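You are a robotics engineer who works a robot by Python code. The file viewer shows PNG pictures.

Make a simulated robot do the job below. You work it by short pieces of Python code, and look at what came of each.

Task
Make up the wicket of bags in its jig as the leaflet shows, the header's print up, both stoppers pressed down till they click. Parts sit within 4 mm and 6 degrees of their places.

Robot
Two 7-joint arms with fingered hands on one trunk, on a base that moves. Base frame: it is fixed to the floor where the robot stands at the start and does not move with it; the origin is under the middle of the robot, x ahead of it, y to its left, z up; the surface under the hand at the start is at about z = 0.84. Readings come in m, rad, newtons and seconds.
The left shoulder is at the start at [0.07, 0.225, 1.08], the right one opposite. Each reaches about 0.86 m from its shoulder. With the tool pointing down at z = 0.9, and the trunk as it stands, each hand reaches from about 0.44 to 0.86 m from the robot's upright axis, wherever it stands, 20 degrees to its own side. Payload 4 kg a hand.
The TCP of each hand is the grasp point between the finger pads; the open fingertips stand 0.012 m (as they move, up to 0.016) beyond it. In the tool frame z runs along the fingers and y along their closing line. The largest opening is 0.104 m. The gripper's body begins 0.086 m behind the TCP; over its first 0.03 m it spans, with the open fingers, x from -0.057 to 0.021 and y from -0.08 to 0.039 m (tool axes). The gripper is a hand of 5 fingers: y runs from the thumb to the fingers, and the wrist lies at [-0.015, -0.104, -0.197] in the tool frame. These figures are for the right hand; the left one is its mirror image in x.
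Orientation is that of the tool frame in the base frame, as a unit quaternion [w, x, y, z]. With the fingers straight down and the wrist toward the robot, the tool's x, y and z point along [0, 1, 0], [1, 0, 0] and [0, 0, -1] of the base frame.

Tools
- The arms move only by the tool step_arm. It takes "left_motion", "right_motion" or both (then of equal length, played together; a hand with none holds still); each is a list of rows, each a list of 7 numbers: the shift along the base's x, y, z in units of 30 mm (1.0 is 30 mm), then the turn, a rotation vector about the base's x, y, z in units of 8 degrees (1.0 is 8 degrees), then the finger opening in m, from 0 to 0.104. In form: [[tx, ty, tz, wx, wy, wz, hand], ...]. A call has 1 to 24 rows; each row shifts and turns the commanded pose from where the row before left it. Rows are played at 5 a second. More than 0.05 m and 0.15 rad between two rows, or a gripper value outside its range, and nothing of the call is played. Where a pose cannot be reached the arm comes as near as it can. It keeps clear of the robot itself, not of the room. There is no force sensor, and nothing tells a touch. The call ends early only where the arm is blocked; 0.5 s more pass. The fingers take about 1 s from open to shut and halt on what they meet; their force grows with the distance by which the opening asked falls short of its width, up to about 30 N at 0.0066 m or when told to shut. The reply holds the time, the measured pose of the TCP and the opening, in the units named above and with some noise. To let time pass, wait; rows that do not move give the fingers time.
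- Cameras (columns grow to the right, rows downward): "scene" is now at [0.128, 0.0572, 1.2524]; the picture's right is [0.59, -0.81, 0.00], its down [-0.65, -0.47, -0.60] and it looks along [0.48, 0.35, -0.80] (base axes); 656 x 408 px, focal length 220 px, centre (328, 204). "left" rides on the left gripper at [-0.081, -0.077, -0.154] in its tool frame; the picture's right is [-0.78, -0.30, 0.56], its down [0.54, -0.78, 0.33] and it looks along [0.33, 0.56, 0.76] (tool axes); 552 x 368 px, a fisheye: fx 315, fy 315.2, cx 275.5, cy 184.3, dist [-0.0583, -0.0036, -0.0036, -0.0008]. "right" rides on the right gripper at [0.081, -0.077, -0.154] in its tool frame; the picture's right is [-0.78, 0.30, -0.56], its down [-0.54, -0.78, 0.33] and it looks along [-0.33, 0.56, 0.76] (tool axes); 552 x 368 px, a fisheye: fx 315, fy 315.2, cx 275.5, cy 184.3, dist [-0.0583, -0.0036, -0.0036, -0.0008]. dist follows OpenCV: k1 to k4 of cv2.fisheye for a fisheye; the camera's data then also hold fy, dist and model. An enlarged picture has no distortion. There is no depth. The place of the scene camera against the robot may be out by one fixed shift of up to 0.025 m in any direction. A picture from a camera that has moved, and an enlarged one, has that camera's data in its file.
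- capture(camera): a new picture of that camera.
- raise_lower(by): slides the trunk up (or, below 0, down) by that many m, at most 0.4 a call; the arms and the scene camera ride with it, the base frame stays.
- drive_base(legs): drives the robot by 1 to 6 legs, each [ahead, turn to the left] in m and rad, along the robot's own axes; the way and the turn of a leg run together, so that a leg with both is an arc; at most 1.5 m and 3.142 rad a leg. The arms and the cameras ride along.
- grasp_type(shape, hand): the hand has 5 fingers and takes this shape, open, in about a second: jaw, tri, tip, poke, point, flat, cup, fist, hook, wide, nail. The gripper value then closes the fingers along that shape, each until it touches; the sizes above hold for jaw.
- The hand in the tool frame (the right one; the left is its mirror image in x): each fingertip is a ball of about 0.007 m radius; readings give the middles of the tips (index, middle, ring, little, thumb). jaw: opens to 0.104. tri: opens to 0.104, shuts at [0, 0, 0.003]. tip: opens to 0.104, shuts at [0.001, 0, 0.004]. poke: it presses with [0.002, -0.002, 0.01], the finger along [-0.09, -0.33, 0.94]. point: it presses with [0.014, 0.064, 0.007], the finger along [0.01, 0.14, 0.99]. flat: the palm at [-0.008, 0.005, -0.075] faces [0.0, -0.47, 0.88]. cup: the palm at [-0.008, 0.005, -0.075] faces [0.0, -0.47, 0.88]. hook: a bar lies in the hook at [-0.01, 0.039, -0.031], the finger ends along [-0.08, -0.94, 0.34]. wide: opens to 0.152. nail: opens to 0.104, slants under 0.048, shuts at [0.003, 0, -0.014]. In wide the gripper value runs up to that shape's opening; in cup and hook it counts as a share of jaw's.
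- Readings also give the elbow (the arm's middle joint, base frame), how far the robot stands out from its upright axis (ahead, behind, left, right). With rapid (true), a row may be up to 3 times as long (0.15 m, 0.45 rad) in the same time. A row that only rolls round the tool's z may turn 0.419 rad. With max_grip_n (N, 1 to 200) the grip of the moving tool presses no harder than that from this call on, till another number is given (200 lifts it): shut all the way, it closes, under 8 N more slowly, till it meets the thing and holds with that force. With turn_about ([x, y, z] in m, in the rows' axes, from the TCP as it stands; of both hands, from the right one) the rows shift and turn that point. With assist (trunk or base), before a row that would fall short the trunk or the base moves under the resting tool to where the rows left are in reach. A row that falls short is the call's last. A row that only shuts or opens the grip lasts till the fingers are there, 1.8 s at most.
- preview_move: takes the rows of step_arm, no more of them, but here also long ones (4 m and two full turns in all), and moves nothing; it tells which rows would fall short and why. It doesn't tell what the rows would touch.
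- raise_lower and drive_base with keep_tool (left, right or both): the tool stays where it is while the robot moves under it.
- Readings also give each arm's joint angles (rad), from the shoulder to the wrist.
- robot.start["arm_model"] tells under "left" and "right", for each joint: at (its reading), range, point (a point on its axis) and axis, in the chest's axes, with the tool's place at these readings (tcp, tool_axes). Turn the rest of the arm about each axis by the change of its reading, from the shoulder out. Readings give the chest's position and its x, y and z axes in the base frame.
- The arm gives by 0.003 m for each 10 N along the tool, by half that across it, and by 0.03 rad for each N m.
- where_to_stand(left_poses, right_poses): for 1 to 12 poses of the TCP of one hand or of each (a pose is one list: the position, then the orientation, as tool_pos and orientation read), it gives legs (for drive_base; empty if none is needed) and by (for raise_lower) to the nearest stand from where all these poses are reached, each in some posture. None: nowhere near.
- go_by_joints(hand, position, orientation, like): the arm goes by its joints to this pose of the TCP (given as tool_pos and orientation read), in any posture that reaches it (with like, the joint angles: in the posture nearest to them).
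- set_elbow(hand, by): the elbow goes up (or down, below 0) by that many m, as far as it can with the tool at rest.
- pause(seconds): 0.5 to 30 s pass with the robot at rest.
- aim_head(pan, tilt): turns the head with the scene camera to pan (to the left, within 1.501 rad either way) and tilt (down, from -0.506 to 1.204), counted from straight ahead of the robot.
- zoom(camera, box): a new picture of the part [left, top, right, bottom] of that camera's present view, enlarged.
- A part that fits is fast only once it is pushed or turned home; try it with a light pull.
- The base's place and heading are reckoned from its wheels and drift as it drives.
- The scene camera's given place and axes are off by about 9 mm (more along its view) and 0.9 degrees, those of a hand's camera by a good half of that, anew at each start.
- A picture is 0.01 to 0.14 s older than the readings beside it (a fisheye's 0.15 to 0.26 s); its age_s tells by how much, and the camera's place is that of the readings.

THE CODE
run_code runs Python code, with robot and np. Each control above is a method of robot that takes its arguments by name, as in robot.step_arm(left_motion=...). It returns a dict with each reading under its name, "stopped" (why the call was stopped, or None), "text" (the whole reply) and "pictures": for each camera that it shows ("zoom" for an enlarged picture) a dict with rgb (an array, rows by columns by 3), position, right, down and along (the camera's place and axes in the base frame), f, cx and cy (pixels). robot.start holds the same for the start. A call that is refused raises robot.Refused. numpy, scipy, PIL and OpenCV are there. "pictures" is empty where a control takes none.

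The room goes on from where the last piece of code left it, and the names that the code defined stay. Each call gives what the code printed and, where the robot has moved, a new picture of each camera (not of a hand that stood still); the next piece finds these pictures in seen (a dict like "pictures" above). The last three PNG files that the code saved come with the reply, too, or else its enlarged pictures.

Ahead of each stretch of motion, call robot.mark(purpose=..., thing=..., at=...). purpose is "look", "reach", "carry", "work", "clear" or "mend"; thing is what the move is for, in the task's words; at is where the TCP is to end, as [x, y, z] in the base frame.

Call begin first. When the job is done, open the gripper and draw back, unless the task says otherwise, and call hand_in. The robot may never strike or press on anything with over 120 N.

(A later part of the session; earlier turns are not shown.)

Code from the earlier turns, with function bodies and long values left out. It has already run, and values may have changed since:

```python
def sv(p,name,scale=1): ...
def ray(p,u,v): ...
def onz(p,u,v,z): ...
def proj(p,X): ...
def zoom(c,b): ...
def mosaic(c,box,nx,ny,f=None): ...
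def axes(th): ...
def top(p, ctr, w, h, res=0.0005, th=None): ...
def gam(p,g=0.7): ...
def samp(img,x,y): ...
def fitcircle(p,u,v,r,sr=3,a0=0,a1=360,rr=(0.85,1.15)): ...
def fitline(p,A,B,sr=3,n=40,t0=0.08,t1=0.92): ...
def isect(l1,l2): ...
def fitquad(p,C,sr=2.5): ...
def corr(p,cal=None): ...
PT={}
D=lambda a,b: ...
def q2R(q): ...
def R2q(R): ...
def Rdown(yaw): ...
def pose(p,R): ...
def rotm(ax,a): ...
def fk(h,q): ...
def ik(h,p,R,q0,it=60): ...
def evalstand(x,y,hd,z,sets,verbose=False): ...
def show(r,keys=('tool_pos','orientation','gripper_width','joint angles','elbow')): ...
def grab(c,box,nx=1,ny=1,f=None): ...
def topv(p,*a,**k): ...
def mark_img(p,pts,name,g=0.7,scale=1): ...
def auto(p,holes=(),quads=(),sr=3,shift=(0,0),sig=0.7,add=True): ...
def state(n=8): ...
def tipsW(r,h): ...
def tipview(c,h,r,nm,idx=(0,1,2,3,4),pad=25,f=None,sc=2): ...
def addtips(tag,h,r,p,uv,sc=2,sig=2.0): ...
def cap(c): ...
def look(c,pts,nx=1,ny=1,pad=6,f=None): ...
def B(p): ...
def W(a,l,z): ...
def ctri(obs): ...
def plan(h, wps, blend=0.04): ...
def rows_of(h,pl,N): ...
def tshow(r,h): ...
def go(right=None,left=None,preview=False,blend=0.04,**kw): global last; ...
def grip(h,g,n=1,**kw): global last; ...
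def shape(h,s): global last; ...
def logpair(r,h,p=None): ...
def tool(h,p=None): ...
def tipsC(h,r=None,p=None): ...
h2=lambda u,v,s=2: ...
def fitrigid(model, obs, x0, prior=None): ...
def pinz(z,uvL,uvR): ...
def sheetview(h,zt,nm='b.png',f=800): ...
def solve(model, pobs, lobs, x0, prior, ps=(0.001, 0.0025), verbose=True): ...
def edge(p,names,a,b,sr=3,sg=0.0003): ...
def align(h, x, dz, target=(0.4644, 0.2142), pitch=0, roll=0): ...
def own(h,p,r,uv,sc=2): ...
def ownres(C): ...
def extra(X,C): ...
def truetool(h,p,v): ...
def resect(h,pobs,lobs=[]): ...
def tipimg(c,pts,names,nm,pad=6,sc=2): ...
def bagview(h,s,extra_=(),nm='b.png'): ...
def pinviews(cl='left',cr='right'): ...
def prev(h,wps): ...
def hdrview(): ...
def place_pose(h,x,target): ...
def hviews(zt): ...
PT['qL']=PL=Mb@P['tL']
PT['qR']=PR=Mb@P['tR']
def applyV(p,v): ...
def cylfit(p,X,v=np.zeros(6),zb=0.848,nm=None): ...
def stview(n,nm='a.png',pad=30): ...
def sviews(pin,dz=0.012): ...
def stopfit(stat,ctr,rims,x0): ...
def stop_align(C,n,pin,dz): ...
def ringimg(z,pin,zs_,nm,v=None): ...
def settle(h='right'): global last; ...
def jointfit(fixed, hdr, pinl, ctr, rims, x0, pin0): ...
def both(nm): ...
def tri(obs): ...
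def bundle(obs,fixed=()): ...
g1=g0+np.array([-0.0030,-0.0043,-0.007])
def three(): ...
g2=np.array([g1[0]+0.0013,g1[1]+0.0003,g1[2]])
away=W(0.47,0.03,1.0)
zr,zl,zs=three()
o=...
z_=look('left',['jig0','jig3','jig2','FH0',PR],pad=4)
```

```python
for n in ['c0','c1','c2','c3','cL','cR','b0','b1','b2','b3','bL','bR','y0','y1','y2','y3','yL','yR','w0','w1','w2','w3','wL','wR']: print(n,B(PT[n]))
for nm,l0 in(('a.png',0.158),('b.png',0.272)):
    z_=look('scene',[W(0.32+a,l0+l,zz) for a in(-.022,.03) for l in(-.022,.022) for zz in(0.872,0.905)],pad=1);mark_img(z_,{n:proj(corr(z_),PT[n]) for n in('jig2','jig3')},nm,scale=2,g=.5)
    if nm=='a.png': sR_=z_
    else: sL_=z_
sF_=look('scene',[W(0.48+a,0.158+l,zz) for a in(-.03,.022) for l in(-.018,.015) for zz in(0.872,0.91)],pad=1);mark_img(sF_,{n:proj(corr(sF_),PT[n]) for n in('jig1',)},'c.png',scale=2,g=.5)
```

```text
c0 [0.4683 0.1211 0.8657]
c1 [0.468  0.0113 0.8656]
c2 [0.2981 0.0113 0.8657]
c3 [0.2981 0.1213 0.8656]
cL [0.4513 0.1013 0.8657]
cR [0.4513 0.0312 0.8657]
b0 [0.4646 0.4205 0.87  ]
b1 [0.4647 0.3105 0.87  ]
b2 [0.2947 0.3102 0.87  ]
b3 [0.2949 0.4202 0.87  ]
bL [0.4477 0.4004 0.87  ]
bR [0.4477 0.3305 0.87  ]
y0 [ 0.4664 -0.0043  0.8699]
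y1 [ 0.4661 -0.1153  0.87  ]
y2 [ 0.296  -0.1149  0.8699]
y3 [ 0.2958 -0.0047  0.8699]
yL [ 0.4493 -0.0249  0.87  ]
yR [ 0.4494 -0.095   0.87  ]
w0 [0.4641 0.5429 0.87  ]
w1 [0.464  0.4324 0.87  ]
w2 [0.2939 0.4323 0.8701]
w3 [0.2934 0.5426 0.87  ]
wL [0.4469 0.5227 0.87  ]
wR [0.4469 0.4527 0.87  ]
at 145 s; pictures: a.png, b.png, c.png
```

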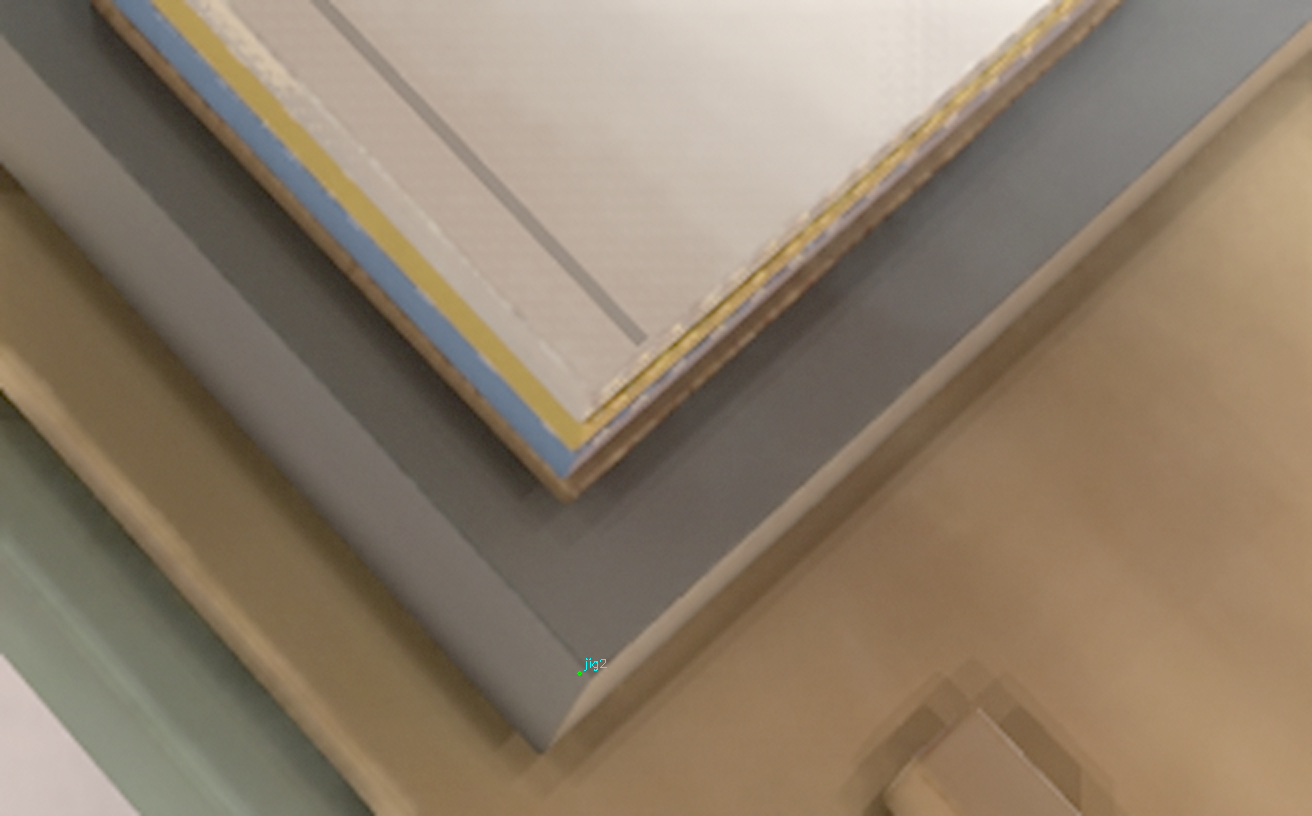

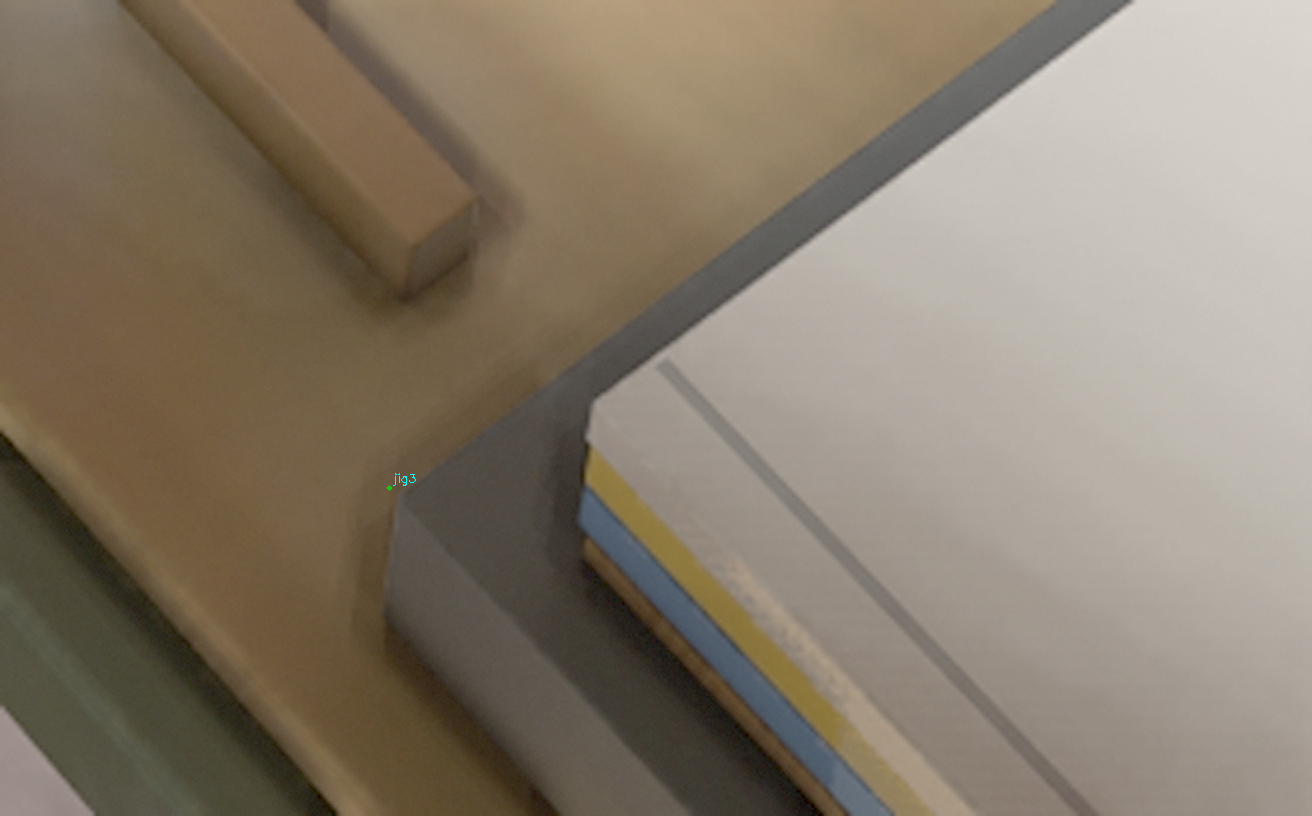

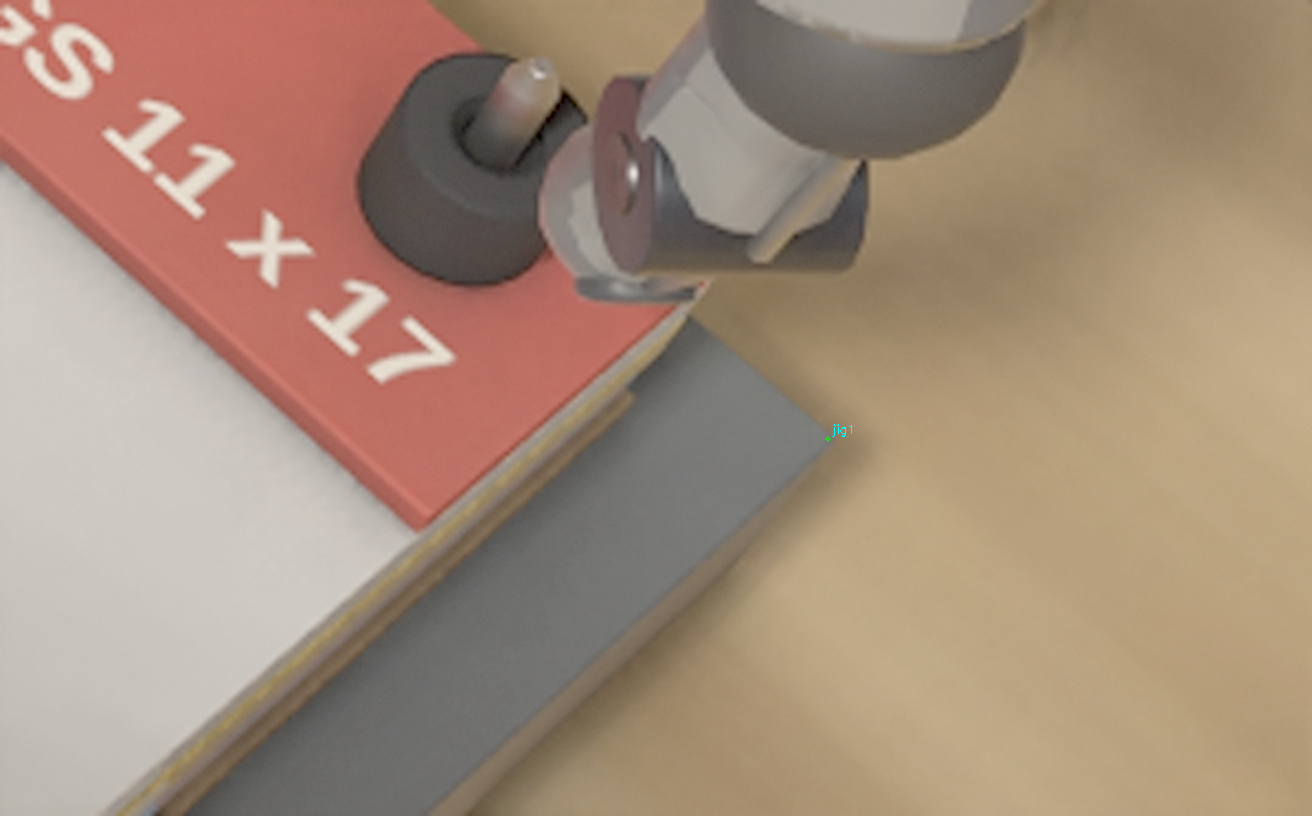

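```python
def onzb(p,u,v,z):
    c_,d_=ray(corr(p),*h2(u,v));c_,d_=B(c_),B(d_);return c_+d_*(z-c_[2])/d_[2]
eR=onzb(sR_,590,680,0.8756)-B(PT['jig2']);eL=onzb(sL_,400,493,0.8756)-B(PT['jig3']);print(eR,eL)
nomR=np.array([0.4654-0.153,0.2147-0.055]);nomL=np.array([0.4654-0.153,0.2147+0.055])
for nm,zb,r_,l_ in(('card',0.8765,(570,501),(584,557)),('blue',0.8805,(566,478),(579,522)),('yellow',0.8882,(574,451),(584,484)),('white',0.896,(583,423),(587,440))):
    a_=(onzb(sR_,*r_,zb)-eR)[:2]-nomR;b_=(onzb(sL_,*l_,zb)-eL)[:2]-nomL
    print(nm,'right',(1000*a_).round(1),'left',(1000*b_).round(1))
print('white top',(1000*((onzb(sR_,590,388,0.9038)-eR)[:2]-nomR)).round(1),(1000*((onzb(sL_,594,402,0.9038)-eL)[:2]-nomL)).round(1))
```

```text
[ 0.0003 -0.0012  0.    ] [ 0.0005 -0.0012 -0.    ]
card right [ 1.9 -0.7] left [-0.  -1.4]
blue right [1.7 0.8] left [0.5 0.5]
yellow right [1.3 1.3] left [0.6 0.8]
white right [0.9 1.8] left [0.8 1.7]
white top [0.9 2.9] [0.8 1.8]
at 145 s; pictures: none, as the robot has not moved
```

```python
away=W(0.46,0.05,1.01)
robot.mark(purpose='clear',thing='wicket of bags',at=[float(x) for x in away])
go(right=[(W(0.463,0.16,0.99),None,0.05,1.0),(away,None,0.07,1.0)])
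settle()
z_=look('scene',['jig0','jig1','jig2','jig3',PL,PR],pad=8);mark_img(z_,{},'a.png',scale=2,g=.6)
z_=grab('scene',[380,85,605,245],1,1,None);mark_img(z_,{},'b.png',scale=2,g=1.0)
```

```text
7 rows, t 146.8 chest [0.0002, 0.0006, 1.2766]
right TCP [0.4601 0.0487 1.0093] err mm [ 0.1 -1.3 -0.7] rot err deg [ 0.04 -0.16  0.04] open 0.0678 q [1.223, 0.759, -1.449, 2.225, 0.737, -1.295, 1.077]
right TCP [0.4603 0.049  1.009 ] err mm [ 0.3 -1.  -1. ] rot err deg [-0.12 -0.2   0.04] open 0.068 q [1.225, 0.757, -1.449, 2.224, 0.738, -1.297, 1.075]
[[0.0087, 0.0414, 0.0046], [-0.0091, 0.0416, 0.0042], [-0.0257, -0.0076, -0.0545], [-0.0365, -0.009, -0.0619], [-0.0001, -0.0429, 0.0023]]
at 147 s; pictures: scene, right, a.png, b.png
```

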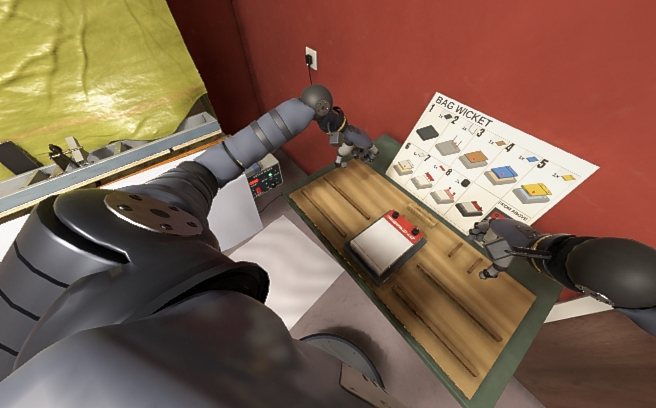

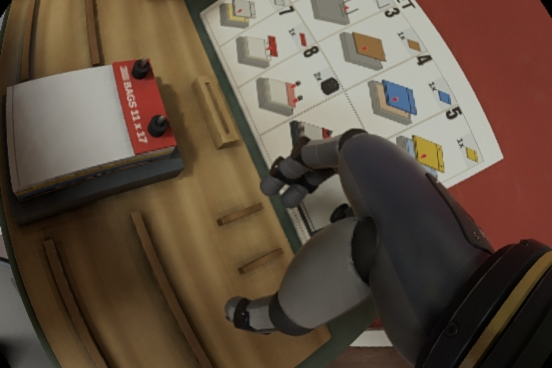

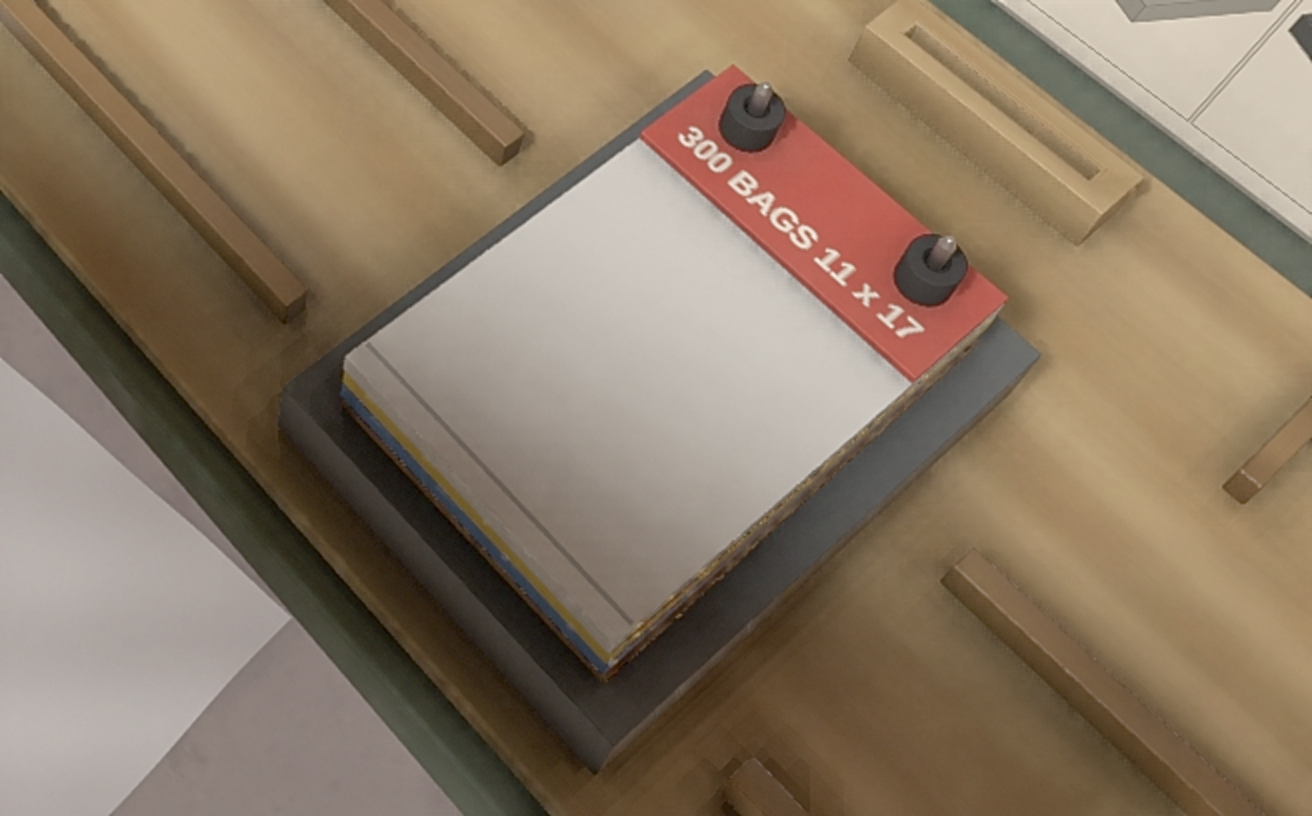

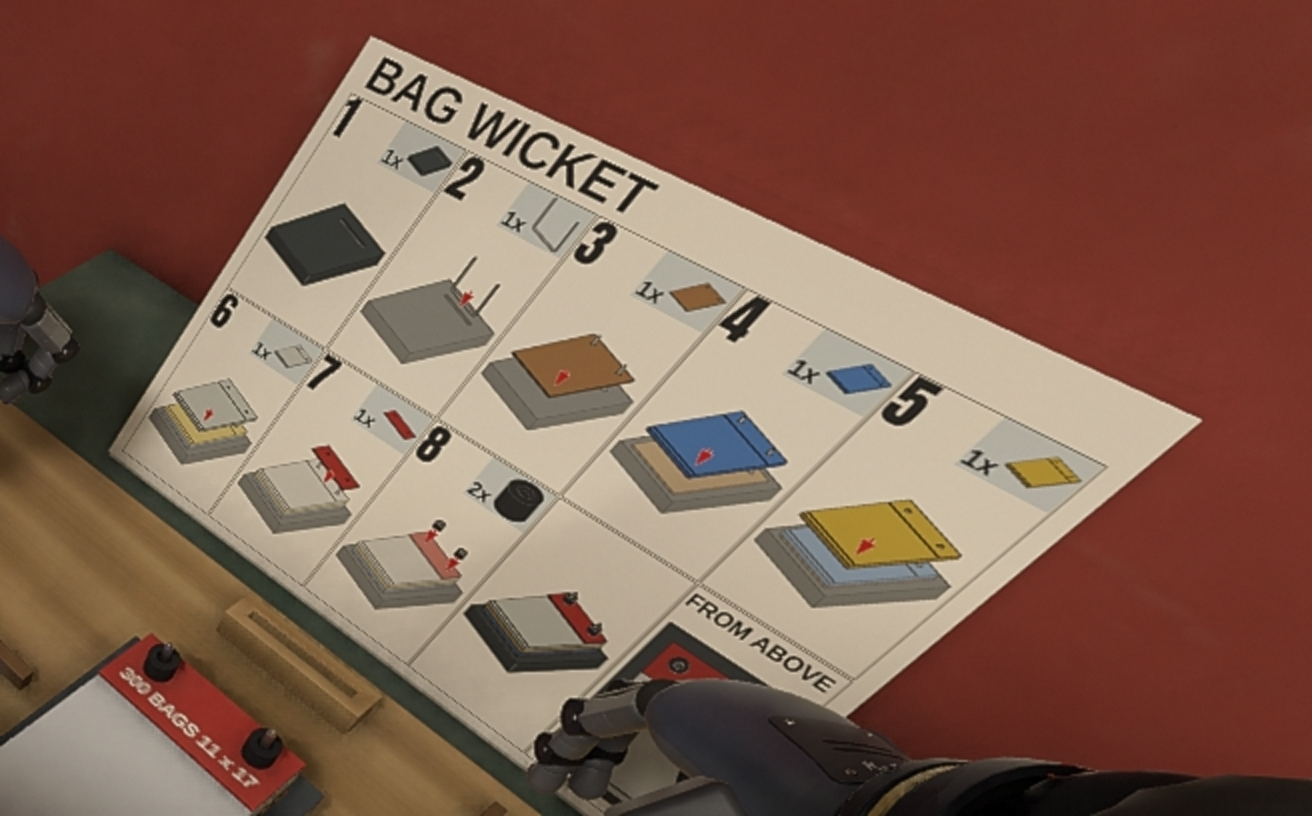

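Request:
hand_in()

```text
Handed in.
```

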